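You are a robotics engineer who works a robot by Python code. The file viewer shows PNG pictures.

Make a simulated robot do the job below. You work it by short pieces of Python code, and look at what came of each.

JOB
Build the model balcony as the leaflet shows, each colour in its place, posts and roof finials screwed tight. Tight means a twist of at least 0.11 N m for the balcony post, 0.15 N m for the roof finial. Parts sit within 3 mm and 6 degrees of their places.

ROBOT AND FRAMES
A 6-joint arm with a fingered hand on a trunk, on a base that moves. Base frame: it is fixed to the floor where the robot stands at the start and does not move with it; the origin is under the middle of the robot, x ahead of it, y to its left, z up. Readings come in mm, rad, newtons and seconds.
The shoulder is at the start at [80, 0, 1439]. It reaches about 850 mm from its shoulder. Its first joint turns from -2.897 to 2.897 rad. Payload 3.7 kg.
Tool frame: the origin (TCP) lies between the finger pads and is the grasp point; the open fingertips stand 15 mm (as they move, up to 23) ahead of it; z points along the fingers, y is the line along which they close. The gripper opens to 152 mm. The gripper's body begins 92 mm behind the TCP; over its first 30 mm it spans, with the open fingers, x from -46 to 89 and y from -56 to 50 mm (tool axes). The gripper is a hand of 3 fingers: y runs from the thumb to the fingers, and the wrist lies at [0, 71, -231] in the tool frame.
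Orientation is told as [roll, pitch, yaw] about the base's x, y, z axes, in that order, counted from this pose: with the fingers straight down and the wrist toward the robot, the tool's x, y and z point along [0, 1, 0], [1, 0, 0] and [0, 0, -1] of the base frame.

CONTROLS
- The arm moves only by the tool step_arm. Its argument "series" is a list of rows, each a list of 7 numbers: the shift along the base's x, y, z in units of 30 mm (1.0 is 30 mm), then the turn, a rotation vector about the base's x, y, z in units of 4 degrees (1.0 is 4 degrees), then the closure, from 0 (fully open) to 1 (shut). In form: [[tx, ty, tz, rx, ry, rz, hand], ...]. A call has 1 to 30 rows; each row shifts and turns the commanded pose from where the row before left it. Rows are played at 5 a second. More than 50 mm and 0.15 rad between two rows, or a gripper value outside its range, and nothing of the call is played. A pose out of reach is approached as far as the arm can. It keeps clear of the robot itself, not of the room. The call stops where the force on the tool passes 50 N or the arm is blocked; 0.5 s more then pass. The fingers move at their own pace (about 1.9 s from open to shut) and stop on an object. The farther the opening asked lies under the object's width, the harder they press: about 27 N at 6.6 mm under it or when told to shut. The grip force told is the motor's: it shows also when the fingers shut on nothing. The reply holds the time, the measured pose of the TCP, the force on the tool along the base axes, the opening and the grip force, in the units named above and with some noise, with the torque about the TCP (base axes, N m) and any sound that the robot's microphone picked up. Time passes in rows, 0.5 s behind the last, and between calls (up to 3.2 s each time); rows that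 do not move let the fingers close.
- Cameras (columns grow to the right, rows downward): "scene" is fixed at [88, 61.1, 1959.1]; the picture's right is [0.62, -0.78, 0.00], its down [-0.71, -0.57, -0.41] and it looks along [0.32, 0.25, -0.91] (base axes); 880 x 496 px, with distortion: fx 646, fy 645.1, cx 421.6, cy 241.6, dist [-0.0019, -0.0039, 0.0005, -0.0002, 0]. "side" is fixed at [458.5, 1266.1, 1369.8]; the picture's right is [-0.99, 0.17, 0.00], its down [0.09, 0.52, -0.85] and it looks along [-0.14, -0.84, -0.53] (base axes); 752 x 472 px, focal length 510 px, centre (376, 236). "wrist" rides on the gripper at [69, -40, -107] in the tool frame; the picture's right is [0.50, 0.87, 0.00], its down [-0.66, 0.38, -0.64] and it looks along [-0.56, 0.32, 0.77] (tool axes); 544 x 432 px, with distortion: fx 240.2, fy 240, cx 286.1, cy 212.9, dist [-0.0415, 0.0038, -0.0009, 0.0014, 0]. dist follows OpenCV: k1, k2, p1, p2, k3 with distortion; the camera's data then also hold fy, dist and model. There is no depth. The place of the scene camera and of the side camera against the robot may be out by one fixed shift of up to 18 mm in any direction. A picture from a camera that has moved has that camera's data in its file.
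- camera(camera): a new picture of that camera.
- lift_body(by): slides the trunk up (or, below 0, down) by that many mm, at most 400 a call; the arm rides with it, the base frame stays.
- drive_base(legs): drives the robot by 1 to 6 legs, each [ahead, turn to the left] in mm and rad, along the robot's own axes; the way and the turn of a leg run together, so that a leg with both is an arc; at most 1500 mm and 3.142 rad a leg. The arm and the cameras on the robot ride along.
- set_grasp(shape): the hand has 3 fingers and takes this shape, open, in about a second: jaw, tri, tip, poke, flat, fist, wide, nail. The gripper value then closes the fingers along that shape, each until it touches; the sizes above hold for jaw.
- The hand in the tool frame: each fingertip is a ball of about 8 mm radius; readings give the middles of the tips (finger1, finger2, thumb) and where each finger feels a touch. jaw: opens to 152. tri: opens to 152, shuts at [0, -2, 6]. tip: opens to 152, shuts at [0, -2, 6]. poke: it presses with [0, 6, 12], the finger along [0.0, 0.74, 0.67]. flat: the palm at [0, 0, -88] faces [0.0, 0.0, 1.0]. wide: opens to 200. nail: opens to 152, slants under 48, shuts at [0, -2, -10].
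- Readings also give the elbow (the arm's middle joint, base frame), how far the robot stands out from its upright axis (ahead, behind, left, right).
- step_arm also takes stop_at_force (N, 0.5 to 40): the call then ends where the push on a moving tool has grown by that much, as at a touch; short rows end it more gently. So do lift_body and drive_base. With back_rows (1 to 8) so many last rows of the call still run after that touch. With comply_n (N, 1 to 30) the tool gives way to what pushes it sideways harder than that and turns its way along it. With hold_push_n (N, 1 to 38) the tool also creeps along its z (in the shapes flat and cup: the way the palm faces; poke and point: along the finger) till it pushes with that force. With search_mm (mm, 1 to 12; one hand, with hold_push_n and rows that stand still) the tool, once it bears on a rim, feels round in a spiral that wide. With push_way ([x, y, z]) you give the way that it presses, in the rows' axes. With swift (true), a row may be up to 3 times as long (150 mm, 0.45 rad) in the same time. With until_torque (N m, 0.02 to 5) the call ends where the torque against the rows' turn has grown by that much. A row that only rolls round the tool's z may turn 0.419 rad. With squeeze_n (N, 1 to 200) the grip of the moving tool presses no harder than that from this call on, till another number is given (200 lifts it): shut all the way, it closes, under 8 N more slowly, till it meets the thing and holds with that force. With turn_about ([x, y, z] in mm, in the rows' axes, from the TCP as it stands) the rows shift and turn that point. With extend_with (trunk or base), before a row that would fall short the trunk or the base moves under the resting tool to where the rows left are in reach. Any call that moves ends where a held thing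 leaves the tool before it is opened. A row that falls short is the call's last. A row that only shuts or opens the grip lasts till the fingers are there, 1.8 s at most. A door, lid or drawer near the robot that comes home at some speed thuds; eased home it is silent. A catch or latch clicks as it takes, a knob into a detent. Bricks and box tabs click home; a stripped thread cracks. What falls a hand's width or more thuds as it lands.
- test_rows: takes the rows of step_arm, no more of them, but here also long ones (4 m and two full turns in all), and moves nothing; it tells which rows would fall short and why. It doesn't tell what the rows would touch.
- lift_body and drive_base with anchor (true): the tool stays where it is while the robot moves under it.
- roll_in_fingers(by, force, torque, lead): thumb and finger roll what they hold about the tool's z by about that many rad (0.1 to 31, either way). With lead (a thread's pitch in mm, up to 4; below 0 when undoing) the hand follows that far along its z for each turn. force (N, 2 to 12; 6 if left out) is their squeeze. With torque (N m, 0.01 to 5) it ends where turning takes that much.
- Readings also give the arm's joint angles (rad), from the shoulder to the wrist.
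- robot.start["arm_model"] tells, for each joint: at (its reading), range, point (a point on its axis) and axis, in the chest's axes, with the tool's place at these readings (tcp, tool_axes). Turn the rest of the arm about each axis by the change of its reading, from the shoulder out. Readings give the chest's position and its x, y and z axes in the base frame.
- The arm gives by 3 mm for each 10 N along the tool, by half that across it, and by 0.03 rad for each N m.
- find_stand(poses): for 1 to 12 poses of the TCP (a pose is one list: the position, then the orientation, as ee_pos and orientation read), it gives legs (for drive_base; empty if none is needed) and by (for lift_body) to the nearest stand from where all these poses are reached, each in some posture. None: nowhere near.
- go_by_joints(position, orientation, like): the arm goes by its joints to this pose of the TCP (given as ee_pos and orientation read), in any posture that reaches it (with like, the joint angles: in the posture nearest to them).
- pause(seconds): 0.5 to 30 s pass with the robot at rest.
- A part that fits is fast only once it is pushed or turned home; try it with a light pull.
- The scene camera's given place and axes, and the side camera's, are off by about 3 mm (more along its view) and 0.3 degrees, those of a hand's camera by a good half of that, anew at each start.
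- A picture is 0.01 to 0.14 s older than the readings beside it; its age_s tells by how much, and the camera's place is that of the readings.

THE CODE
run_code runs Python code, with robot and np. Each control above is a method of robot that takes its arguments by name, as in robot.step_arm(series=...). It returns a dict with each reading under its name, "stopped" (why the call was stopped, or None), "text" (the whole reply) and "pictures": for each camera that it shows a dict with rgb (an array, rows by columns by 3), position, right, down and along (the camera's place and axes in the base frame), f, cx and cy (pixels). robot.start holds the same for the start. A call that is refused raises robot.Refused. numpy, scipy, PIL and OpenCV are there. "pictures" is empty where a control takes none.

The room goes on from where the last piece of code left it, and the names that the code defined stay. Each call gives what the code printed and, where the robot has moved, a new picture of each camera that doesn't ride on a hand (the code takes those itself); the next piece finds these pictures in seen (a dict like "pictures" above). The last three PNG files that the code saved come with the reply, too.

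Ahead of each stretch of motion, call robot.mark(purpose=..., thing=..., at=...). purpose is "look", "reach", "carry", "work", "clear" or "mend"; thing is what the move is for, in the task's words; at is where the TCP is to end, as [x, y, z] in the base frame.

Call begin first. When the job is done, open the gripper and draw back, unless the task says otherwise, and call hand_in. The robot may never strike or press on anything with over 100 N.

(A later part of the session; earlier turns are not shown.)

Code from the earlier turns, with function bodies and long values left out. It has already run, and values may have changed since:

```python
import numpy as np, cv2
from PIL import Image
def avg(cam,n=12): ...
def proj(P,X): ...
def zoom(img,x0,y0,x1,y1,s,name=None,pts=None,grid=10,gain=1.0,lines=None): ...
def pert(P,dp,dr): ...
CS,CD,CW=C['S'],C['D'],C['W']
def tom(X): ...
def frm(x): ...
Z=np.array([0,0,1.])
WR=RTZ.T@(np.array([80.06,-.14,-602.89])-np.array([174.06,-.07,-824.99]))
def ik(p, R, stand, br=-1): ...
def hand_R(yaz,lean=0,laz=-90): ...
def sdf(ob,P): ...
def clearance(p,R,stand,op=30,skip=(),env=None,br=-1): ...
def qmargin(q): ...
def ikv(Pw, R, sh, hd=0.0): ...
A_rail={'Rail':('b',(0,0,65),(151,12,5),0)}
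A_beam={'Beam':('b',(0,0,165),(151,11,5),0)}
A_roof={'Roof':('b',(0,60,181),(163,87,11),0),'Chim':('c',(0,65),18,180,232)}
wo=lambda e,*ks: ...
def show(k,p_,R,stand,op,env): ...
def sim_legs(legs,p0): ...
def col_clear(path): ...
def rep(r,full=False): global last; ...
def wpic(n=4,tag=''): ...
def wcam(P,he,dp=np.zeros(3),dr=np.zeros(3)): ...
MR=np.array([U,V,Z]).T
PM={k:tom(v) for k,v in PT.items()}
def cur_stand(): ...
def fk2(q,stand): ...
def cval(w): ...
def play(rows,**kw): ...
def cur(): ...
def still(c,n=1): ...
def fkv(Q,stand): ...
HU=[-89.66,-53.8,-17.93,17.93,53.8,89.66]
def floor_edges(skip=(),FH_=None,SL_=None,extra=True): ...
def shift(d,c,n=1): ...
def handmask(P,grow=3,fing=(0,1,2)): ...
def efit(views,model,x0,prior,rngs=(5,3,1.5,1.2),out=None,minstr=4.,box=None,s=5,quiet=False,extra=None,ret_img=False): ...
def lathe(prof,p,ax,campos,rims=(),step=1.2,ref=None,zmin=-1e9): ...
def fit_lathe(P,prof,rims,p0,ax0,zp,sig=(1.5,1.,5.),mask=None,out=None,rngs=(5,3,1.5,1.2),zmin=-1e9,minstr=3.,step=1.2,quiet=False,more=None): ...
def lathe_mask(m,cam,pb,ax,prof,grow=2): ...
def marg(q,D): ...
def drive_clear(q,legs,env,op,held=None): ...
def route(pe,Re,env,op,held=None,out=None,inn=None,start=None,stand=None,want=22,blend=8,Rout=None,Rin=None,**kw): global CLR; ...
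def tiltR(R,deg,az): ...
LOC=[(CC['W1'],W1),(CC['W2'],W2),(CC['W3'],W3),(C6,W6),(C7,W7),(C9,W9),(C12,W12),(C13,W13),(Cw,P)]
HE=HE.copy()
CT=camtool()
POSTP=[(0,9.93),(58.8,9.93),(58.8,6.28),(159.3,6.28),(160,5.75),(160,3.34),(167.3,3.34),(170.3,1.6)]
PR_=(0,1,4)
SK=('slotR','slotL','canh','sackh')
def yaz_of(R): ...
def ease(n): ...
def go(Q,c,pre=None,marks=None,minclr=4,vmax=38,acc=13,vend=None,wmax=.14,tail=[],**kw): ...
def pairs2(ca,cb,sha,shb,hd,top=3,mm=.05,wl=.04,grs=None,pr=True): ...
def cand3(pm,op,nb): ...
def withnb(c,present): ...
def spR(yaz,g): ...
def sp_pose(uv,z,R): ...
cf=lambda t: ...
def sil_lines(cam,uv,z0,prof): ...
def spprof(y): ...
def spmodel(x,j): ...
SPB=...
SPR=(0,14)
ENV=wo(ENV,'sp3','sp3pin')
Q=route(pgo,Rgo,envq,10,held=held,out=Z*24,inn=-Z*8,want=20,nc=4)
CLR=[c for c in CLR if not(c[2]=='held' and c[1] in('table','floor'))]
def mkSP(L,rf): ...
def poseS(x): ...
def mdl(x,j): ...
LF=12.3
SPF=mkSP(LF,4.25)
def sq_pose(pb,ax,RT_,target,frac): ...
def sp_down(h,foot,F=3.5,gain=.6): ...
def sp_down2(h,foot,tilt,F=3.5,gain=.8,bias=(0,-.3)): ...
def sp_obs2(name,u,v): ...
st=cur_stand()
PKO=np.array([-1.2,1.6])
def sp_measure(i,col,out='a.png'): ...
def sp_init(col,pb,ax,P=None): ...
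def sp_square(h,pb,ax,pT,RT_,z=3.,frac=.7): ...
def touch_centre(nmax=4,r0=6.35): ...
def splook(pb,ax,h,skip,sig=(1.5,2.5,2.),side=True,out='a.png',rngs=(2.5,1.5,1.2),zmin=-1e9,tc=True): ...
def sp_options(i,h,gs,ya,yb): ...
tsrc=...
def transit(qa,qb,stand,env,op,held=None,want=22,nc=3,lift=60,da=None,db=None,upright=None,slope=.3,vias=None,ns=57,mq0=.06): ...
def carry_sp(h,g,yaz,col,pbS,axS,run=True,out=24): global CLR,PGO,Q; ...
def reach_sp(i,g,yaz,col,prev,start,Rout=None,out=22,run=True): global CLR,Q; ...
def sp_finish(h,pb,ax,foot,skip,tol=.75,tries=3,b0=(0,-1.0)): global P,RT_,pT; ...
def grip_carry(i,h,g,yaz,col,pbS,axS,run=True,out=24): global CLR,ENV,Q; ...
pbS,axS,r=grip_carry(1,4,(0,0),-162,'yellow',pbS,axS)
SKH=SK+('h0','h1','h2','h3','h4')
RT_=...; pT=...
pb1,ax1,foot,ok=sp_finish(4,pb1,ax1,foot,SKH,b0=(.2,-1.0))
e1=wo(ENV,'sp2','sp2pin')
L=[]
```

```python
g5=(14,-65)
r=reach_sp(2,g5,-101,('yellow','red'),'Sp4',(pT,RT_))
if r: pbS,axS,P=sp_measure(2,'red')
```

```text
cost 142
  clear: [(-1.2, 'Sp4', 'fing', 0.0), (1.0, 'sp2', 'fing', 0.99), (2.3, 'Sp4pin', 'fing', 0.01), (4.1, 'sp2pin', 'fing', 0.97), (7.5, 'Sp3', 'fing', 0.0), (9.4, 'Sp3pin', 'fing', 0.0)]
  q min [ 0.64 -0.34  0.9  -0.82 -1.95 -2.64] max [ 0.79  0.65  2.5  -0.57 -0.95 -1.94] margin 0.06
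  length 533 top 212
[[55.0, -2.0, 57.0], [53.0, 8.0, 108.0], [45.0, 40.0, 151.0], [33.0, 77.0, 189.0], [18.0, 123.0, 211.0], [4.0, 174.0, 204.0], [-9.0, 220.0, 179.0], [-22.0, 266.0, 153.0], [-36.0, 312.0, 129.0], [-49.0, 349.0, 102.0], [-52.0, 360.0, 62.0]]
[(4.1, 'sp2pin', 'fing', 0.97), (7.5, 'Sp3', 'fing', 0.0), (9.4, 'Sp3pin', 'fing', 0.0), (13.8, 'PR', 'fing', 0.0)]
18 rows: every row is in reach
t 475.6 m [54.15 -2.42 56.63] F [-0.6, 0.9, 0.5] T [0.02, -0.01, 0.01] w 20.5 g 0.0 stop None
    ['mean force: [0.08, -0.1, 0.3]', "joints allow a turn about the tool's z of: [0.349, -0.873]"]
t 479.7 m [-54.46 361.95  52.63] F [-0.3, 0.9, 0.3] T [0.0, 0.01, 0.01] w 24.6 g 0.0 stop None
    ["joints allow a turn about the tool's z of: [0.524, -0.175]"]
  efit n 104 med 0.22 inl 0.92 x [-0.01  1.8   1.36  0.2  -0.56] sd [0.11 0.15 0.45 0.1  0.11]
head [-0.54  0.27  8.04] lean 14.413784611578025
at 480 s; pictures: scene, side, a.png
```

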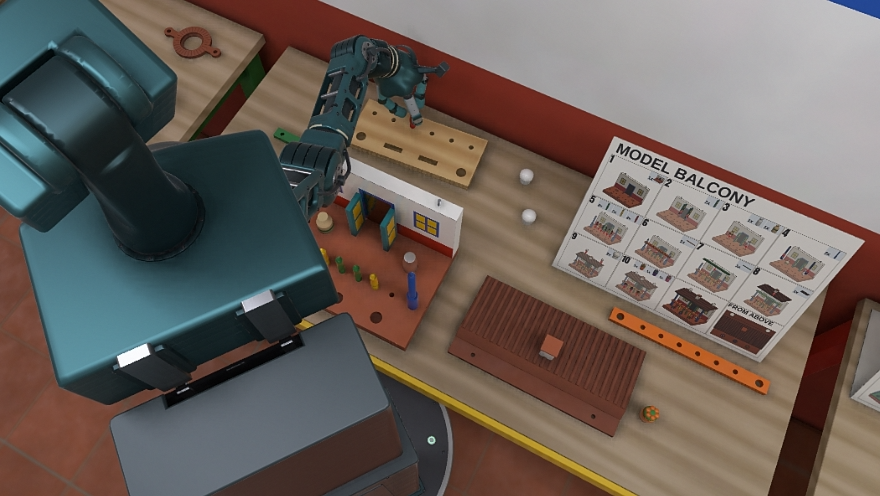

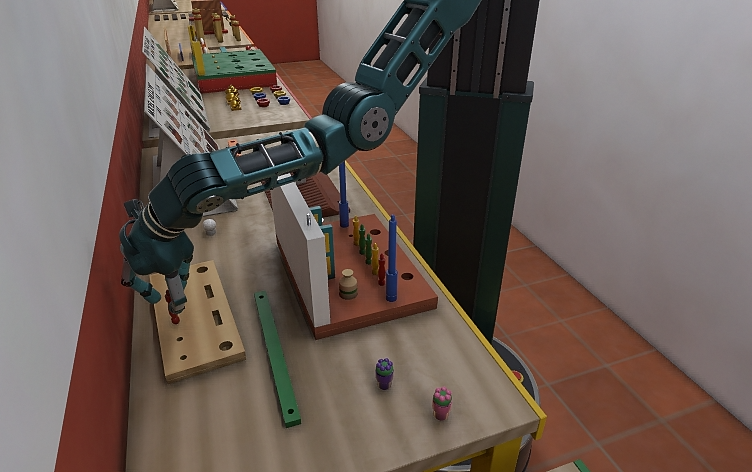

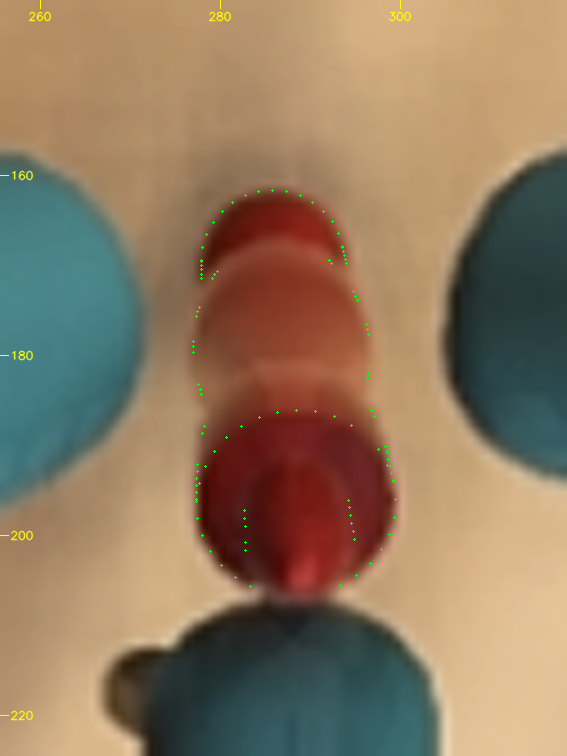

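```python
p_,R_=cur()
r=play(shift(-Z*1.2,cval(21))+still(1.,2),squeeze_n=10); pbS=pbS+R_.T@Z*1.2
P=wpic(5)
pbS,axS=fit_lathe(P,SPB,SPR,pbS,axS,53,(1.,.7,1.5),out='a.png',rngs=(3,2,1.5,1.2),minstr=2.5)
print('head',pbS+axS*53,'lean',np.degrees(np.arccos(-axS[2])))
ENV=wo(ENV,'sp2','sp2pin')
_=carry_sp(5,g5,-156,'red',pbS,axS,run=False)
```

```text
t 481.3 m [-52.87 360.2   50.53] F [-0.4, -0.2, 0.0] T [0.03, 0.02, 0.05] w 12.2 g 10.3 stop None
    ['mean force: [0.19, 0.37, -0.28]', 'touch: [[7.0, 3.9, 4.1], [-4.5, 2.6, 6.6], [0.9, -7.3, 4.8]]', "joints allow a turn about the tool's z of: [0.524, -0.175]"]
  efit n 31 med 0.17 inl 0.90 x [ 0.09 -0.61  0.09  0.68 -0.51] sd [0.19 0.26 0.65 0.15 0.19]
head [0.34 0.07 6.93] lean 15.164296824087456
   cost 40302
  clear: [(-19.7, 'wall', 'held', 0.88), (3.2, 'table', 'held', 0.0), (4.0, 'floor', 'held', 1.0), (7.8, 'wall', 'fing', 0.89), (9.9, 'Sp4pin', 'fing', 1.0), (10.5, 'PR', 'fing', 1.0)]
  q min [ 0.56 -0.21  0.88 -1.07 -1.95 -2.66] max [ 0.77  0.66  2.53 -0.57 -0.94  0.6 ] margin 0.04
  length 976 top 427
[[-55.0, 361.0, 51.0], [-37.0, 335.0, 188.0], [-51.0, 313.0, 273.0], [-44.0, 327.0, 337.0], [0.0, 314.0, 397.0], [63.0, 258.0, 427.0], [110.0, 176.0, 398.0], [86.0, 183.0, 343.0], [64.0, 158.0, 261.0], [63.0, 89.0, 180.0], [87.0, 3.0, 91.0]] [1, 5, 42, 73, 97, 106, 105, 98, 74, 39, 1]
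at 481 s; pictures: scene, side, a.png
```

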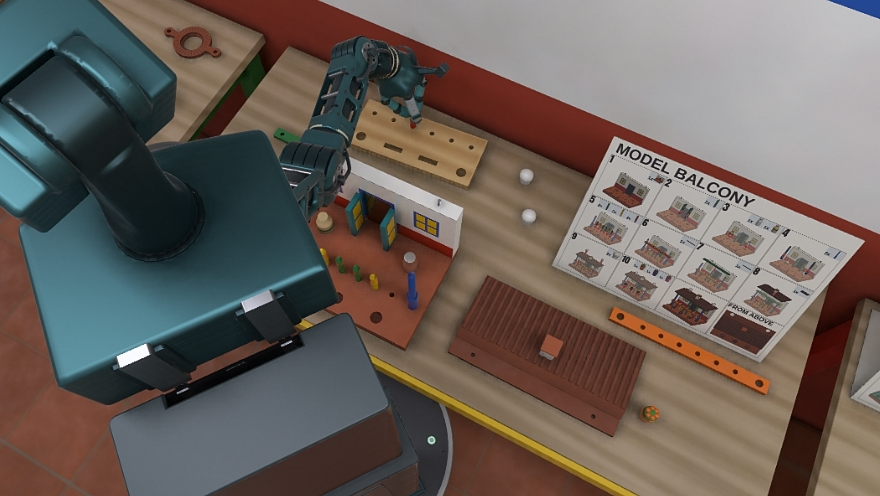

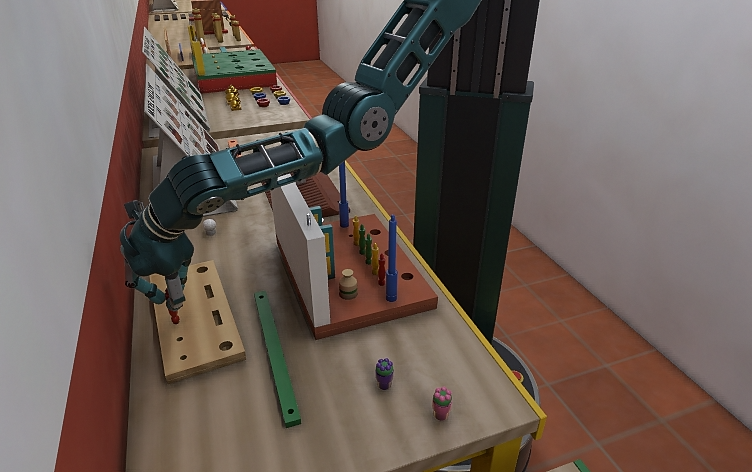

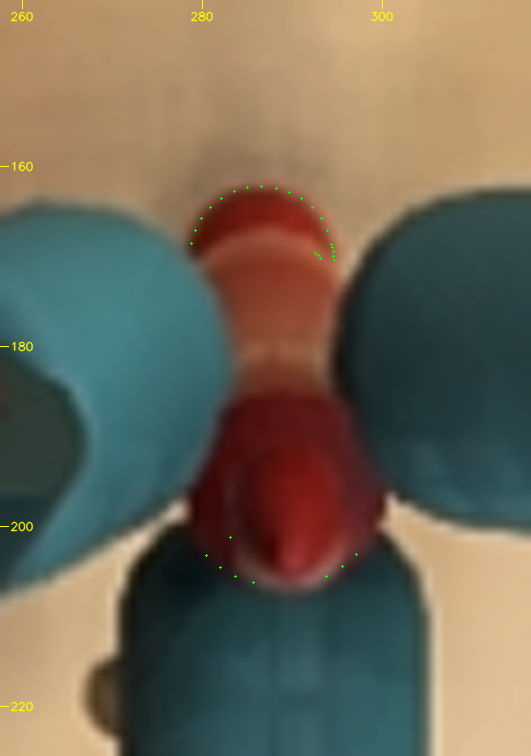

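```python
def ikn(p,R,stand,qref):
    q=ik(p,R,stand)[0]; q[5]=qref[5]+(q[5]-qref[5]+np.pi)%(2*np.pi)-np.pi; return q
tsrc=tsrc.replace("q2=ik(pv,R,stand)[0]; return","q2=ikn(pv,R,stand,q); return").replace("X.append(ik(pv,Rot.from_rotvec(w).as_matrix()@R0,stand)[0])","X.append(ikn(pv,Rot.from_rotvec(w).as_matrix()@R0,stand,q))")
exec(tsrc)
_=carry_sp(5,g5,-156,'red',pbS,axS,run=False)
```

```text
cost 176
  clear: [(3.2, 'table', 'held', 0.0), (4.0, 'floor', 'held', 1.0), (9.9, 'Sp4pin', 'fing', 1.0), (10.5, 'PR', 'fing', 1.0), (11.9, 'Sp4', 'fing', 1.0), (15.8, 'roomwall', 'fing', 0.01)]
  q min [ 0.54 -0.21  0.88 -1.16 -1.95 -2.94] max [ 0.77  0.66  2.43 -0.58 -0.94 -2.23] margin 0.06
  length 589 top 262
[[-55.0, 361.0, 51.0], [-51.0, 352.0, 103.0], [-35.0, 312.0, 140.0], [-15.0, 265.0, 171.0], [4.0, 222.0, 208.0], [22.0, 177.0, 244.0], [42.0, 124.0, 262.0], [61.0, 77.0, 235.0], [75.0, 47.0, 185.0], [84.0, 20.0, 132.0]] [1, 2, 4, 5, 8, 11, 12, 11, 8, 5]
at 481 s; pictures: none, as the robot has not moved
```

```python
r=go(Q,1.,marks=('carry','red spindle',PGO-Z*18),vmax=34,acc=10,minclr=5)
SKH=SK+('h0','h1','h2','h3','h4','h5')
if r:
    P=wpic(6); I=avg('side',8); c=proj(CD,frm([HU[5],0,35]))[0]
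    c1=zoom(P['rgb'],260,140,315,215,10,None,gain=1.3)
    c2=zoom(I['rgb'],int(c[0]-20),int(c[1]-25),int(c[0]+20),int(c[1]+25),15,None,gain=1.4)
    Image.fromarray(np.hstack([c1,c2])).save('b.png')
    Image.fromarray(P['rgb']).resize((1088,864),Image.LANCZOS).save('c.png')
```

```text
21 rows: every row is in reach
t 485.9 m [87.56  1.84 77.73] F [0.1, -0.2, -0.3] T [0.01, -0.04, -0.03] w 12.1 g 10.0 stop None
    ['touch: [[5.8, 3.6, 3.6], [-3.6, 3.0, 7.0], [1.1, -7.1, 5.0]]', "joints allow a turn about the tool's z of: [0.349, -0.698]"]
at 486 s; pictures: scene, side, b.png, c.png
```

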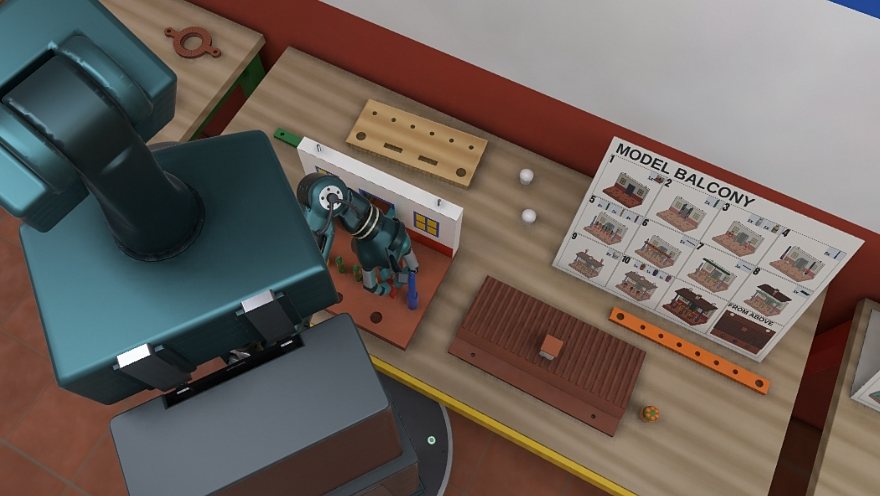

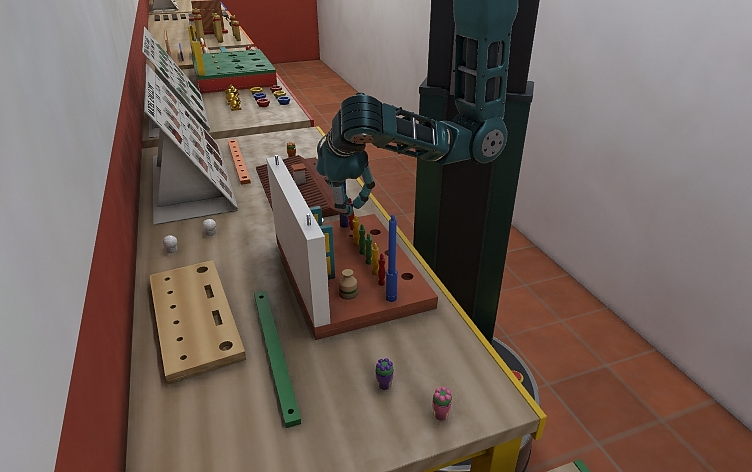

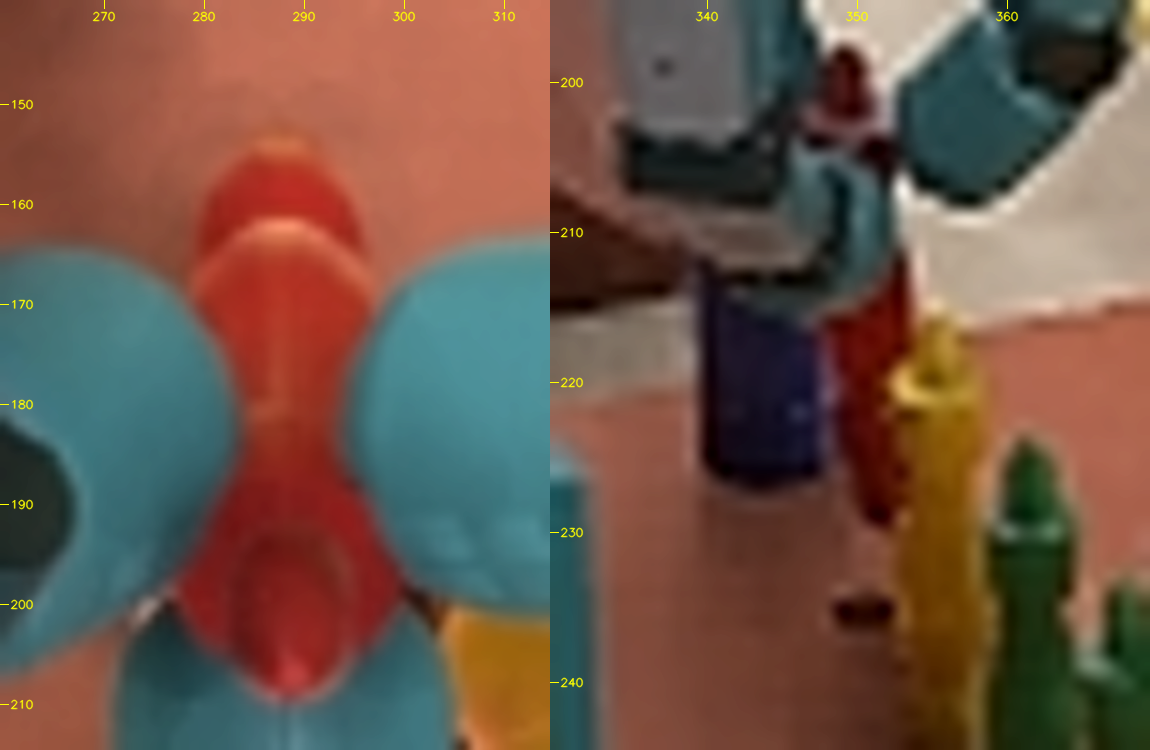

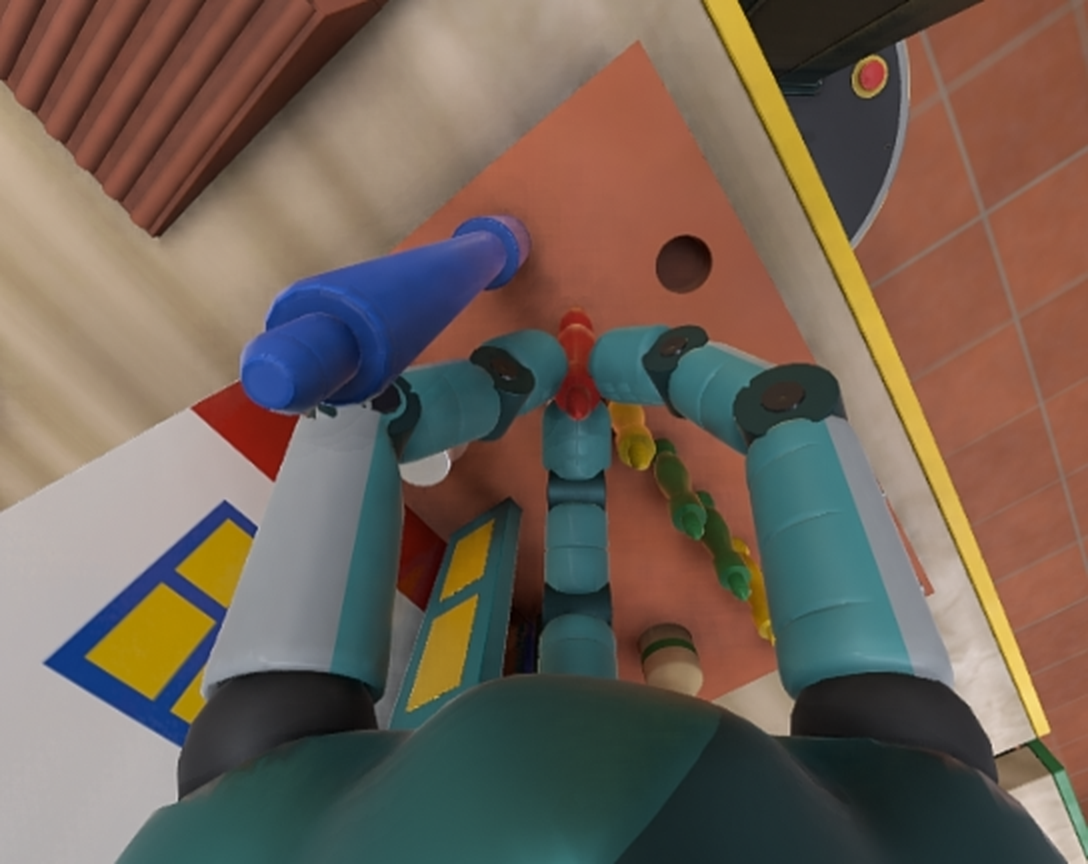

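```python
USEPOST=[1]
def locate(P,mask,skip=(),out=None,rngs=(6,4,2,1.2)):
    cam0=wcam(P,HE); Pm,Tm=floor_edges(skip); Pw,Tw=frm(Pm),Tm@MR.T
    x=efit([(P['f32'],mask)],lambda x,j:(Pw,Tw,pert(cam0,x[:3],x[3:6]/1000)),np.zeros(6),[1.5]*3+[1.5]*3,rngs,out,quiet=bool(USEPOST))
    if USEPOST:
        hm=handmask(P); views=[(P['f32'],mask)]+[(P['f32'],hm)]*len(USEPOST)
        LP=[lathe(POSTP,frm([134.4*s_,0,0]),Z,cam0['position'],PR_,2.) for s_ in USEPOST]; VI=[l[2]() for l in LP]
        def mdl(x,j):
            c=pert(cam0,x[:3],x[3:6]/1000)
            return (Pw,Tw,c) if j==0 else (LP[j-1][0][VI[j-1]],LP[j-1][1][VI[j-1]],c)
        xs=x.copy()
        x=xs+efit(views,lambda d,j:mdl(xs+d,j),np.zeros(6),[3]*6,(5,3,2,1.2),out,extra=lambda d:(xs+d)/np.array([2]*3+[2.5]*3)); print('   floor only',xs,'with post',x)
    c=pert(cam0,x[:3],x[3:6]/1000); LOC.append((c,P)); return c
Ra=tiltR(np.eye(3),0,0)
ax0=axS*.5+np.array([0,0,-.5]); ax0/=np.linalg.norm(ax0); pb0=pbS+axS*53-ax0*53
m=lathe_mask(handmask(P),CT,pb0-ax0*LF,ax0,[(z+LF,r_) for z,r_ in SPF],3)
_=locate(P,m,SKH,out='c.png')
pb1,ax1,pT,RT_,foot,P=splook(pb0,ax0,5,SKH,rngs=(3,2,1.5,1.2),out='b.png'); print(np.degrees(np.arccos(-ax1[2])))
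```

```text
  efit n 234 med 0.15 inl 0.96 x [ 1.26  0.23 -0.29 -1.24  5.48  0.7 ] sd [0.07 0.03 0.09 0.23 0.49 0.88]
   floor only [-0.36 -1.12  0.89 -0.19  0.07  0.05] with post [ 0.9  -0.9   0.6  -1.43  5.55  0.75]
  efit n 232 med 0.15 inl 0.97 x [ 1.25  0.23 -0.32 -1.24  5.48  0.67] sd [0.07 0.03 0.09 0.23 0.49 0.88]
   floor only [-0.36 -1.13  0.9  -0.19  0.07  0.05] with post [ 0.89 -0.9   0.59 -1.43  5.55  0.73]
  touch centre [ 1.53 -0.66] 2 6.565588890222071
  efit n 75 med 0.24 inl 0.87 x [ 0.81 -1.06  2.62  1.19 -1.41] sd [0.09 0.11 0.25 0.11 0.13]
  foot [95.56 -5.59  9.25] err [-5.9   5.59] tilt [-4.4   4.52] tcp [88.16  1.53 77.97] head in tool [ 1.72 -0.9   4.51]
9.38024673691095
at 486 s; pictures: c.png, b.png
```

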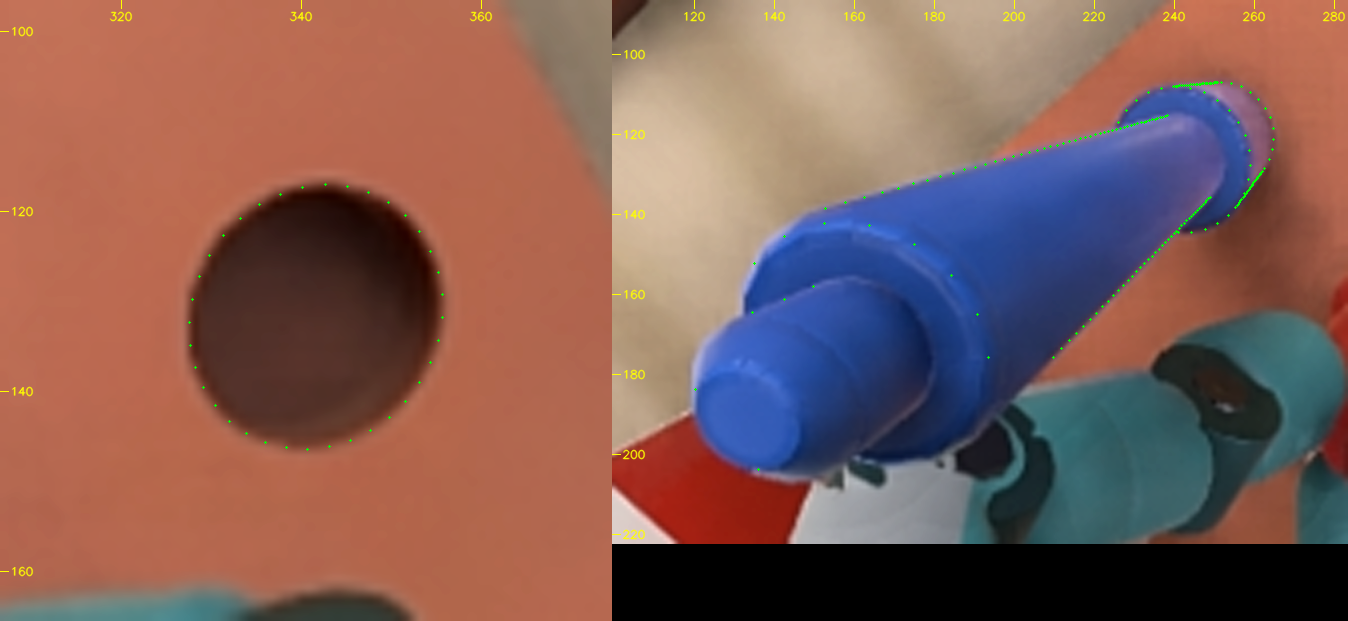

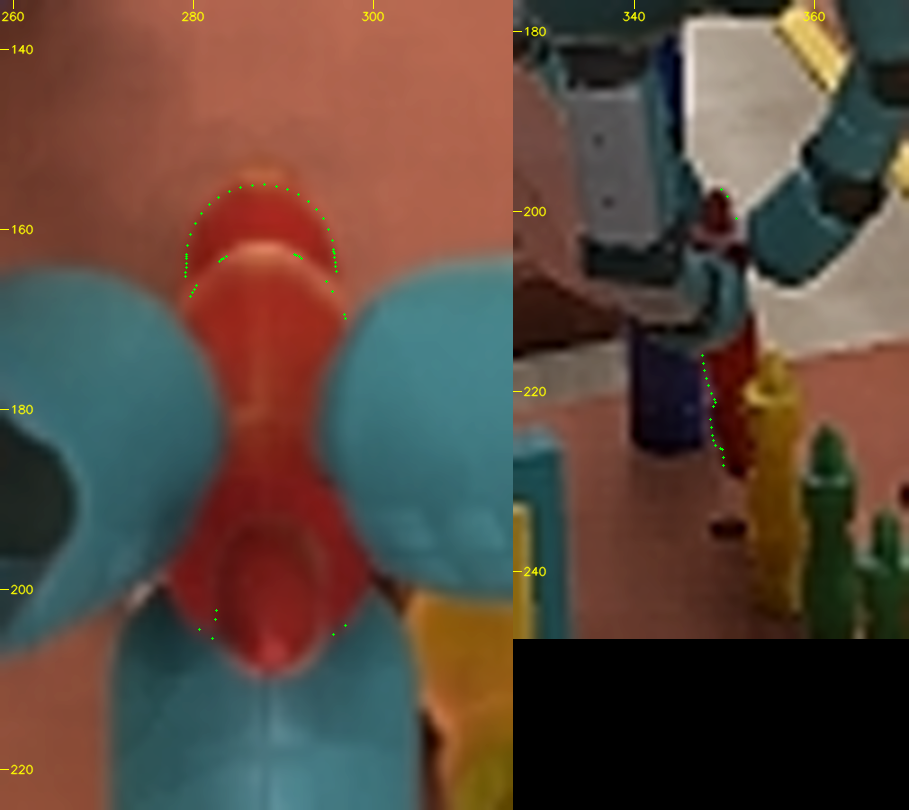

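```python
sp_square(5,pb1,ax1,pT,RT_,4.,frac=.6)
pb1,ax1,pT,RT_,foot,P=splook(pb1,ax1,5,SKH,rngs=(2.5,1.5,1.2),out='b.png'); print(np.degrees(np.arccos(-ax1[2])))
```

```text
frac 0.60 [ 0.8  -0.24  2.22 -0.83 -1.78 -2.2 ] margin 0.22 [(np.float64(5.3), 'Sp4', 'fing'), (np.float64(9.3), 'Sp4pin', 'fing')]
t 486.9 m [85.55  4.49 73.83] F [0.3, 0.3, -0.1] T [0.01, -0.02, -0.01] w 12.1 g 9.8 stop None
    ['touch: [[6.1, 4.4, 4.9], [-4.2, 2.8, 7.3], [0.4, -6.8, 5.0]]', "joints allow a turn about the tool's z of: [0.349, -0.698]"]
  efit n 225 med 0.15 inl 0.98 x [ 1.   -0.13  0.1   0.2   3.12  2.55] sd [0.09 0.03 0.11 0.21 0.61 0.88]
   floor only [-1.05 -1.03 -0.2  -0.19  0.12  0.08] with post [-0.05 -1.16 -0.1   0.    3.24  2.63]
  touch centre [ 1.54 -0.55] 3 6.5600858650107545
  efit n 73 med 0.29 inl 0.84 x [-0.18  0.04 -0.4  -0.18  0.44] sd [0.07 0.09 0.26 0.1  0.13]
  foot [90.18  0.27  3.13] err [-0.52 -0.27] tilt [-1.97  1.74] tcp [85.92  4.04 72.81] head in tool [ 1.61 -0.68  4.89]
8.910985484395079
at 487 s; pictures: scene, side, b.png
```

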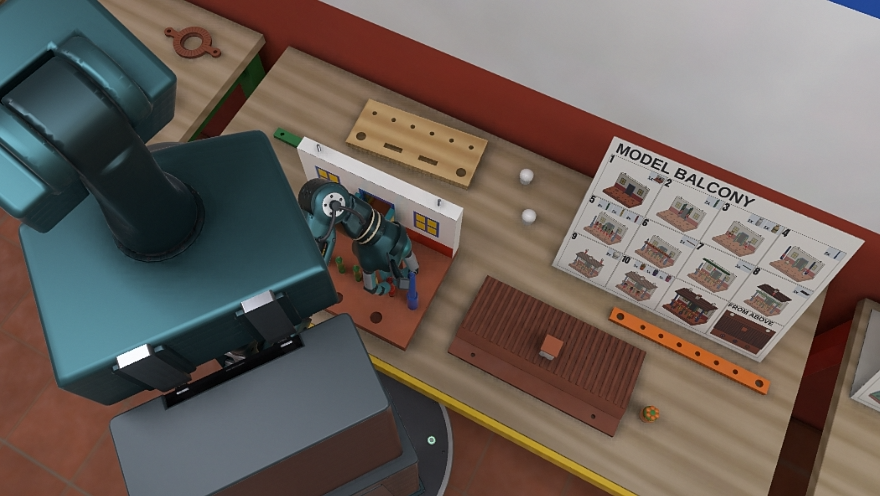

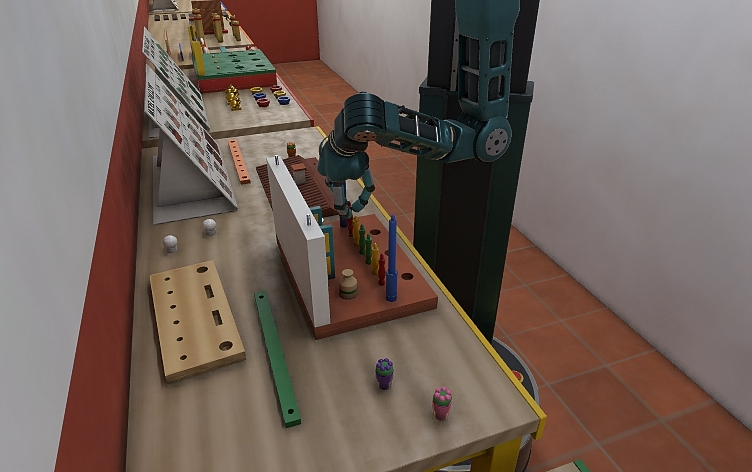

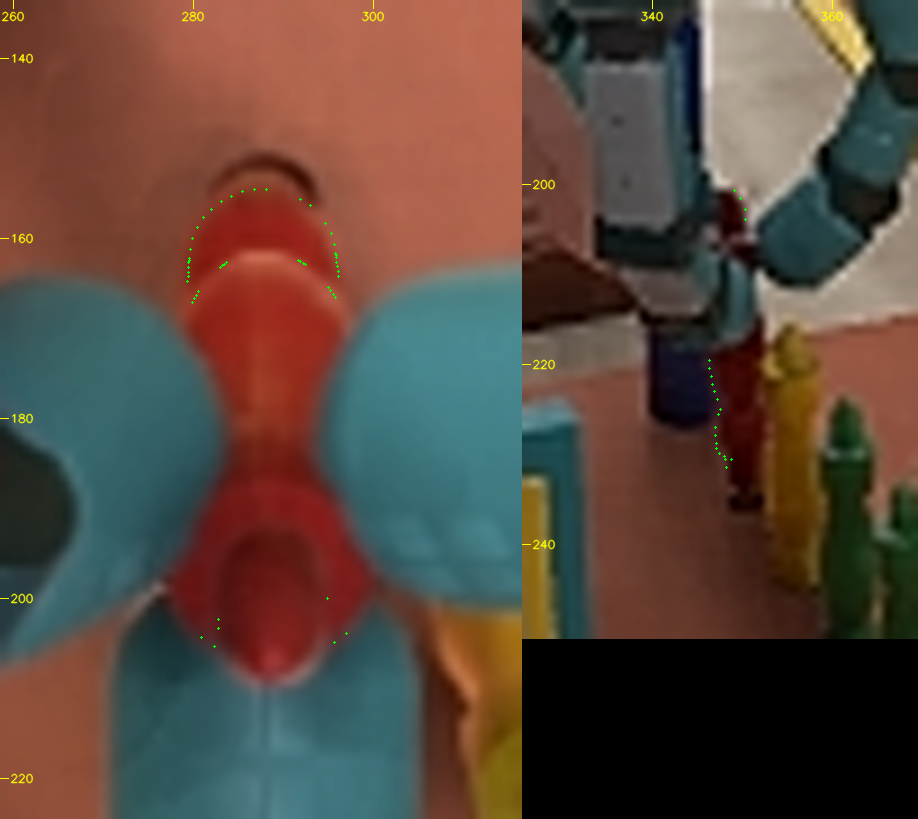

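```python
pb1,ax1,foot,ok=sp_finish(5,pb1,ax1,foot,SKH,b0=(0,-.3)); print(ok)
```

```text
t 489.8 m [86.25  2.92 56.73] F [0.6, -0.3, 0.5] T [0.0, -0.01, 0.0] w 12.2 g 10.3 stop stopped in row 11: the force on the tool changed by as much as was asked; the commanded pose now lies on the row's line, as far along as the tool got
    ['touch: [[5.7, 3.6, 5.3], [-4.5, 2.9, 6.3], [0.7, -7.3, 4.9]]', "joints allow a turn about the tool's z of: [0.349, -0.698]", "stopped in row 11: the force on the tool changed by as much as was asked; the commanded pose now lies on the row's line, as far along as the tool got"]
  went down 17.1 expected 15.4
  efit n 208 med 0.15 inl 0.97 x [ 1.02 -0.08  0.85 -0.18  2.99  4.3 ] sd [0.1  0.03 0.17 0.19 0.73 0.81]
   floor only [ 0.25 -1.08 -0.23 -0.24 -0.06  0.02] with post [ 1.26 -1.16  0.62 -0.42  2.94  4.33]
  touch centre [ 1.38 -0.61] 4 6.547066884864323
  efit n 63 med 0.18 inl 0.83 x [ 0.02  0.17  0.01  0.53 -0.89] sd [0.07 0.09 0.27 0.1  0.12]
  foot [ 89.78   0.02 -13.24] err [-0.12 -0.02] tilt [-1.14  1.24] tcp [86.49  3.07 56.46] head in tool [ 1.47 -0.72  4.86]
True
at 490 s; pictures: scene, side, b.png
```

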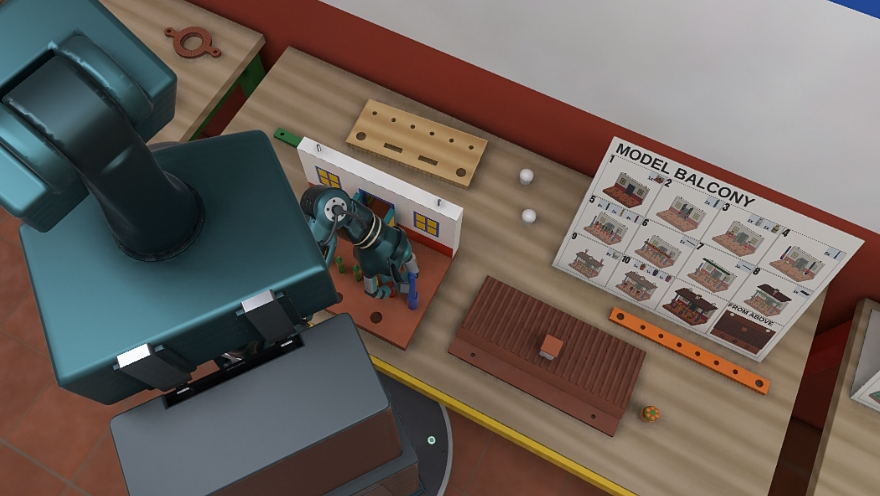

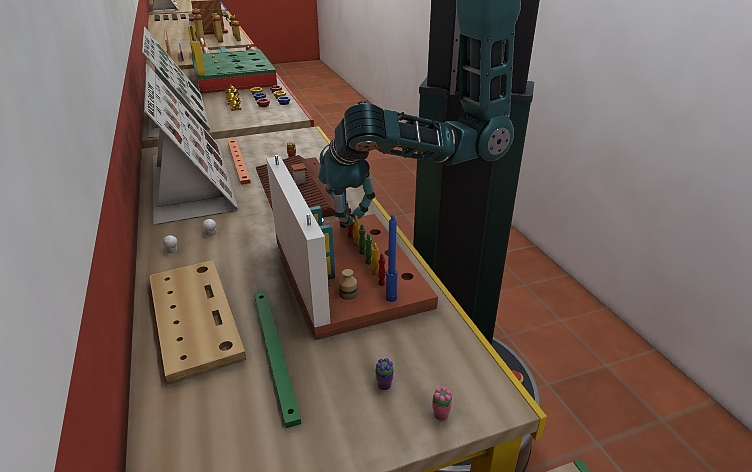

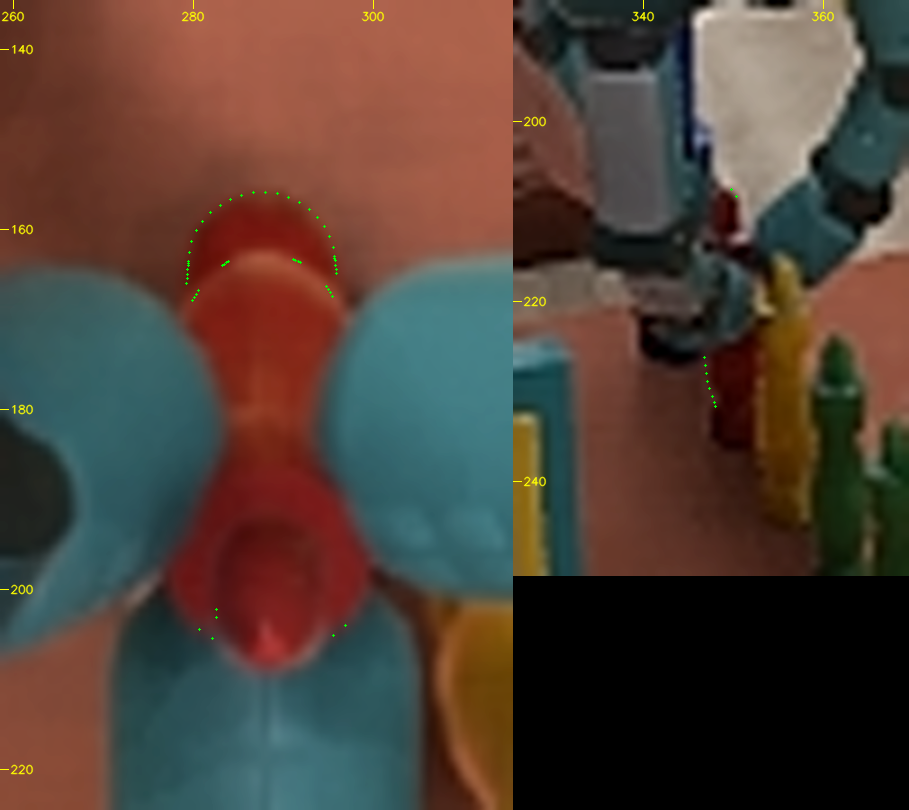

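```python
ENV.update(sp_obs2('Sp5',HU[5],0)); USEPOST=[]
for k in ENV: print(k,ENV[k] if not k.startswith('Sp') else '')
print(A_rail,A_beam,A_roof)
print(last['robot x, y, heading'],tom([*last['robot x, y, heading'][:2],0]))
```

```text
table ('b', (200, 155, -46), (630, 280, 20), -0.015)
roomwall ('b', (200, 532, 300), (1500, 100, 900), -0.01)
floor ('b', (0, 33.4, -13), (159, 113, 13), 0)
wall ('b', (0, 132.7, 85.3), (159, 13.5, 85.3), 0)
wsL ('c', (-119.2, 132.3), 3, 170, 190)
wsR ('c', (119.2, 132.3), 3, 170, 190)
rack ('b', (-27.2, 331, -18), (140, 60, 8), np.float64(0.07452555906015787))
pink ('c', (-368.3, 20), 13, -26, 17)
purple ('c', (-289.3, 75.1), 13, -26, 17)
orange ('c', (598.5, 11), 13, -26, 17)
fin0 ('c', (213.9, 358.8), 14, -26, 8)
fin1 ('c', (255.2, 275.2), 14, -26, 8)
roof ('b', (396, 39, -14), (163, 87, 12), -0.015)
chim ('c', (396, 35), 18, -10, 36)
beam ('b', (-161.5, 215.7, -21), (150, 10.5, 5), -0.026)
rail ('b', (627.3, 160.8, -21), (151, 12, 5), -0.0185)
leaf0 ('b', (570, 324, -9), (235, 120, 17), -0.015)
leaf1 ('b', (570, 349, 25), (235, 120, 17), -0.015)
leaf2 ('b', (570, 374, 59), (235, 120, 17), -0.015)
leaf3 ('b', (570, 399, 93), (235, 120, 17), -0.015)
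leaf4 ('b', (570, 424, 127), (235, 120, 17), -0.015)
leaf5 ('b', (570, 449, 161), (235, 120, 17), -0.015)
leaf6 ('b', (570, 474, 195), (235, 120, 17), -0.015)
leaf7 ('b', (570, 499, 229), (235, 120, 17), -0.015)
D0 ('b', (-35.7, 94.8, 57), (5, 20, 57), 0)
D1 ('b', (35.7, 94.8, 57), (5, 20, 57), 0)
Can ('c', (94.65, 66.8), 14.2, 0, 33)
Canlid ('c', (94.65, 66.8), 10.6, 33, 49)
Sack ('c', (-94.65, 66.8), 16.2, 0, 27)
Sacktop ('c', (-94.65, 66.8), 11, 27, 46)
PL ('c', (-134.4, 0), 6.8, 0, 161)
PLt ('c', (-134.4, 0), 3.6, 161, 171)
PLc ('c', (-134.4, 0), 10.5, 0, 60)
PR ('c', (134.4, 0), 6.8, 0, 161)
PRt ('c', (134.4, 0), 3.6, 161, 171)
PRc ('c', (134.4, 0), 10.5, 0, 60)
Sp0 
Sp0pin 
Sp1 
Sp1pin 
Sp2 
Sp2pin 
Sp3 
Sp3pin 
Sp4 
Sp4pin 
Sp5 
Sp5pin 
{'Rail': ('b', (0, 0, 65), (151, 12, 5), 0)} {'Beam': ('b', (0, 0, 165), (151, 11, 5), 0)} {'Roof': ('b', (0, 60, 181), (163, 87, 11), 0), 'Chim': ('c', (0, 65), 18, 180, 232)}
[113.3, 323.1, 1.126] [  73.08 -249.79 -786.57]
at 490 s; pictures: none, as the robot has not moved
```

```python
def stand_of(u,v,z,az): return (frm([u,v,z]),np.radians(az-90+11.476))
def feas(poses,stand,env,op):
    m=9;c=99
    for pm,R in poses:
        p=frm(pm); q,el,D=ikv((p+R@WR)[None],R[None],*stand)
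        if q[0,5]>0: return -9,0
        m=min(m,marg(q,D)[0])
        if m<0: return m,0
        w=p+R@WR; P_=tom(np.array([el[0]+(w-el[0])*t for t in (0,.25,.5,.75)]+[stand[0]+(el[0]-stand[0])*.7]))
        c=min(c,min((sdf(ob,P_)-60).min() for k,ob in env.items() if k in('wall','wsL','wsR','PL','PR','PLt','PRt','table','floor','chim','Roof','Chim','Beam')))
    return m,c
def zr(poses,u,v,az,env=None,mm=.06):
    zs=[z for z in range(380,694,13) if (lambda f:f[0]>mm and f[1]>12)(feas(poses,stand_of(u,v,z,az),env or ENV,30))]
    return '%d-%d'%(zs[0],zs[-1]) if zs else '   -   '
TASK={}
for y in (-90,-150,150): TASK['railpick%d'%y]=[((628,161,-11.5),hand_R(y-1)),((628,161,40),hand_R(y-1))]
for y in (-90,-150,150,-30): TASK['railplace%d'%y]=[((0,0,73),hand_R(y)),((0,0,200),hand_R(y))]
for y in (-90,-150,150,-30): TASK['beampick%d'%y]=[((-200,216,-12),hand_R(y-1.5)),((-200,216,40),hand_R(y-1.5))]
for y in (-90,-150,150,-30): TASK['beamplace%d'%y]=[((-39,0,174),hand_R(y)),((-39,0,200),hand_R(y))]
STN=[(10,-202,143),(60,-270,170),(120,-280,170),(200,-290,172),(280,-300,172),(360,-310,172),(440,-320,172),(520,-330,172)]
print(' '*14,[s_[:2] for s_ in STN])
for k,v in TASK.items(): print('%14s'%k,[zr(v,*s_) for s_ in STN])
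```

```text
               [(10, -202), (60, -270), (120, -280), (200, -290), (280, -300), (360, -310), (440, -320), (520, -330)]
   railpick-90 ['   -   ', '   -   ', '   -   ', '   -   ', '   -   ', '   -   ', '   -   ', '   -   ']
  railpick-150 ['   -   ', '   -   ', '   -   ', '380-419', '380-510', '380-549', '380-575', '380-588']
   railpick150 ['   -   ', '   -   ', '   -   ', '   -   ', '   -   ', '393-432', '458-471', '   -   ']
  railplace-90 ['   -   ', '614-692', '562-692', '562-692', '549-692', '497-692', '419-601', '380-406']
 railplace-150 ['   -   ', '679-692', '   -   ', '   -   ', '   -   ', '   -   ', '   -   ', '   -   ']
  railplace150 ['   -   ', '   -   ', '   -   ', '   -   ', '   -   ', '   -   ', '   -   ', '   -   ']
  railplace-30 ['   -   ', '   -   ', '   -   ', '   -   ', '   -   ', '   -   ', '   -   ', '   -   ']
   beampick-90 ['601-640', '   -   ', '   -   ', '   -   ', '   -   ', '   -   ', '   -   ', '   -   ']
  beampick-150 ['523-575', '   -   ', '   -   ', '   -   ', '   -   ', '   -   ', '   -   ', '   -   ']
   beampick150 ['   -   ', '   -   ', '   -   ', '   -   ', '   -   ', '   -   ', '   -   ', '   -   ']
   beampick-30 ['   -   ', '   -   ', '   -   ', '   -   ', '   -   ', '   -   ', '   -   ', '   -   ']
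  beamplace-90 ['   -   ', '588-692', '562-692', '562-692', '536-692', '471-692', '380-640', '   -   ']
 beamplace-150 ['692-692', '   -   ', '   -   ', '   -   ', '   -   ', '   -   ', '   -   ', '   -   ']
  beamplace150 ['   -   ', '   -   ', '   -   ', '   -   ', '   -   ', '   -   ', '   -   ', '   -   ']
  beamplace-30 ['   -   ', '   -   ', '   -   ', '   -   ', '   -   ', '   -   ', '   -   ', '   -   ']
at 490 s; pictures: none, as the robot has not moved
```

```python
for y in (60,90,120,150): TASK['roofpick%d'%y]=[((396,35,24),hand_R(y-1)),((396,35,70),hand_R(y-1))]
for y in (-120,-90,-60,-30): TASK['roofplace%d'%y]=[((0,65.5,220),hand_R(y)),((0,65.5,250),hand_R(y))]
STN=[(-140,-250,173),(-80,-258,173),(-20,-265,173),(40,-272,173),(100,-280,173),(160,-287,173),(220,-294,173),(300,-304,173)]
def table(STN,keys):
    print(' '*14,[s_ for s_ in STN])
    for k,v in TASK.items():
        if k.startswith(keys):
            row=[zr(v,*s_) for s_ in STN]
            if any('-  ' not in x for x in row): print('%14s'%k,row)
table(STN,('rail','beam','roof'))
table([(-60,-170,143),(10,-202,143),(60,-240,143),(110,-278,143),(160,-315,143),(100,-200,143),(160,-200,143),(100,-150,120),(160,-200,120)],('rail','beam','roof'))
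```

```text
[(-140, -250, 173), (-80, -258, 173), (-20, -265, 173), (40, -272, 173), (100, -280, 173), (160, -287, 173), (220, -294, 173), (300, -304, 173)]
  railpick-150 ['   -   ', '   -   ', '   -   ', '   -   ', '   -   ', '   -   ', '380-445', '380-523']
   railpick150 ['   -   ', '   -   ', '   -   ', '   -   ', '   -   ', '   -   ', '   -   ', '380-380']
  railplace-90 ['   -   ', '   -   ', '   -   ', '   -   ', '562-692', '562-692', '562-692', '536-692']
 railplace-150 ['575-692', '601-692', '627-692', '666-692', '692-692', '   -   ', '   -   ', '   -   ']
   beampick-90 ['575-653', '562-627', '562-601', '549-549', '   -   ', '   -   ', '   -   ', '   -   ']
  beampick-150 ['471-601', '497-562', '484-510', '445-445', '   -   ', '   -   ', '   -   ', '   -   ']
  beamplace-90 ['   -   ', '   -   ', '   -   ', '588-692', '562-692', '562-692', '549-692', '523-692']
 beamplace-150 ['588-692', '614-692', '653-692', '692-692', '   -   ', '   -   ', '   -   ', '   -   ']
   roofpick120 ['   -   ', '393-419', '   -   ', '   -   ', '   -   ', '   -   ', '666-666', '   -   ']
   roofpick150 ['   -   ', '   -   ', '   -   ', '   -   ', '   -   ', '536-679', '588-692', '640-692']
 roofplace-120 ['   -   ', '614-692', '614-692', '614-692', '627-692', '627-692', '627-692', '601-692']
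  roofplace-90 ['   -   ', '   -   ', '   -   ', '   -   ', '614-692', '588-692', '575-692', '536-692']
               [(-60, -170, 143), (10, -202, 143), (60, -240, 143), (110, -278, 143), (160, -315, 143), (100, -200, 143), (160, -200, 143), (100, -150, 120), (160, -200, 120)]
  railplace-90 ['   -   ', '   -   ', '692-692', '562-692', '549-692', '   -   ', '601-692', '   -   ', '601-692']
 railplace-150 ['   -   ', '   -   ', '692-692', '   -   ', '   -   ', '   -   ', '   -   ', '   -   ', '   -   ']
   beampick-90 ['614-692', '601-640', '575-575', '   -   ', '   -   ', '588-588', '   -   ', '627-627', '   -   ']
  beampick-150 ['562-640', '523-575', '471-471', '   -   ', '   -   ', '471-484', '   -   ', '523-536', '   -   ']
  beamplace-90 ['   -   ', '   -   ', '614-692', '562-692', '549-692', '627-666', '601-692', '   -   ', '601-692']
 beamplace-150 ['   -   ', '692-692', '   -   ', '   -   ', '   -   ', '   -   ', '   -   ', '   -   ', '   -   ']
    roofpick90 ['   -   ', '   -   ', '   -   ', '   -   ', '   -   ', '   -   ', '   -   ', '679-692', '   -   ']
   roofpick120 ['484-562', '536-614', '575-627', '601-627', '627-627', '601-692', '640-692', '601-692', '640-692']
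   roofpick150 ['   -   ', '458-653', '471-666', '497-666', '536-653', '497-692', '536-692', '497-692', '536-692']
 roofplace-120 ['692-692', '653-692', '640-692', '627-692', '614-692', '653-692', '679-692', '679-692', '679-692']
  roofplace-90 ['   -   ', '   -   ', '   -   ', '588-692', '575-692', '640-692', '627-692', '   -   ', '627-692']
at 490 s; pictures: none, as the robot has not moved
```

```python
sh,hd=cur_stand(); bp=np.array(last['chest position'][:2]+[hd])
legs=[[-105.,float(np.radians(30.3))],[-355.,0.]]
path=sim_legs(legs,bp); e_=path[-1]; shB=np.array([e_[0]+80*np.cos(e_[2]),e_[1]+80*np.sin(e_[2]),sh[2]]); stB=(shB,e_[2])
print('B',tom(shB),np.degrees(e_[2])+90-11.476,'col',col_clear(path))
Rr=hand_R(-151.1)
show('pick',(628,161+6.75,-11.5),Rr,stB,56,wo(ENV,'rail','table'))
show('pre',(600,120,85),Rr,stB,56,ENV)
qpre=ik(frm((600,120,85)),Rr,stB)[0]; ppre,Rpre=fk2(qpre,(sh,hd)); print(tom(ppre),yaz_of(Rpre))
print(drive_clear(qpre,legs,ENV,56))
vias=[[(80,10,150),(150,45,235),(300,60,190),(400,55,110)]]
Q=route(ppre,Rpre,ENV,20,out=Z*22,start=(pT,RT_),want=20,vias=vias)
p_,R_,_,_=fkv(Q,cur_stand()); print(tom(p_[::len(p_)//12]).round().tolist())
```

```text
B [ 443.74 -320.59  558.53] 173.22245834168143 col 38.3871918787587
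        pick [ 1.72  0.58  0.84 -0.59 -0.98 -2.11] 580 [(0.1, 'leaf0', 'fing'), (19.1, 'leaf1', 'fing'), (41.4, 'leaf2', 'palm')]
         pre [ 1.68  0.38  1.55 -0.5  -1.44 -2.37] 482 [(73.2, 'roof', 'fing'), (76.6, 'orange', 'fing'), (86.0, 'rail', 'fing')]
[367.68 100.12  85.  ] 178.59999999999985
(np.float64(47.0), np.float64(38.4))
   cost 77
  clear: [(-0.6, 'Sp5', 'fing', 0.01), (2.4, 'Sp5pin', 'fing', 0.04), (5.3, 'Sp4', 'fing', 0.0), (8.0, 'PRc', 'fing', 0.0), (8.8, 'PR', 'fing', 0.0), (8.9, 'Sp4pin', 'fing', 0.01)]
  q min [ 0.81 -0.25  1.55 -0.82 -1.95 -2.56] max [ 1.68  0.38  2.35 -0.5  -1.44 -2.15] margin 0.06
  length 403 top 171
[[86.0, 3.0, 56.0], [87.0, 7.0, 88.0], [92.0, 25.0, 113.0], [101.0, 44.0, 138.0], [118.0, 59.0, 160.0], [146.0, 65.0, 171.0], [178.0, 64.0, 167.0], [208.0, 61.0, 155.0], [236.0, 62.0, 141.0], [264.0, 69.0, 127.0], [292.0, 79.0, 115.0], [321.0, 89.0, 104.0], [350.0, 98.0, 93.0]]
at 490 s; pictures: none, as the robot has not moved
```

```python
CLR=[c for c in CLR if not(c[3]<.06 and c[1] in('Sp5','Sp5pin'))]
cf=lambda t: cval(20) if t<.6 else cval(54)
r=go(Q,cf,pre=(('clear','red spindle',np.array(last['ee_pos'])+Z*30),still(cval(20))),marks=('reach','handrail',frm((628,167,-11.5))),minclr=3,vmax=34,acc=10)
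if r and not r['stopped']:
    r=robot.drive_base(legs=legs); rep(r)
    print(tom(cur_stand()[0]),np.degrees(cur_stand()[1])+90-11.476)
    P=wpic(6); Image.fromarray(P['rgb']).resize((1088,864),Image.LANCZOS).save('c.png')
```

```text
15 rows: every row is in reach
t 491.1 m [86.23  2.82 56.33] F [-0.6, 0.8, 0.4] T [-0.02, 0.02, 0.0] w 20.9 g 0.1 stop None
    ['mean force: [0.04, 0.16, 0.91]', "joints allow a turn about the tool's z of: [0.349, -0.698]"]
t 494.5 m [366.46  99.48  84.73] F [0.3, 0.4, 0.3] T [0.01, -0.01, 0.01] w 52.4 g 0.0 stop None
    ["joints allow a turn about the tool's z of: [1.047, -0.524]"]
t 498.4 m [602.15 117.2   84.63] F [-0.1, -0.3, 0.3] T [0.0, -0.03, -0.01] w 52.4 g 0.1 stop None
[ 444.16 -321.49  558.02] 172.82515154737348
at 498 s; pictures: scene, side, c.png
```

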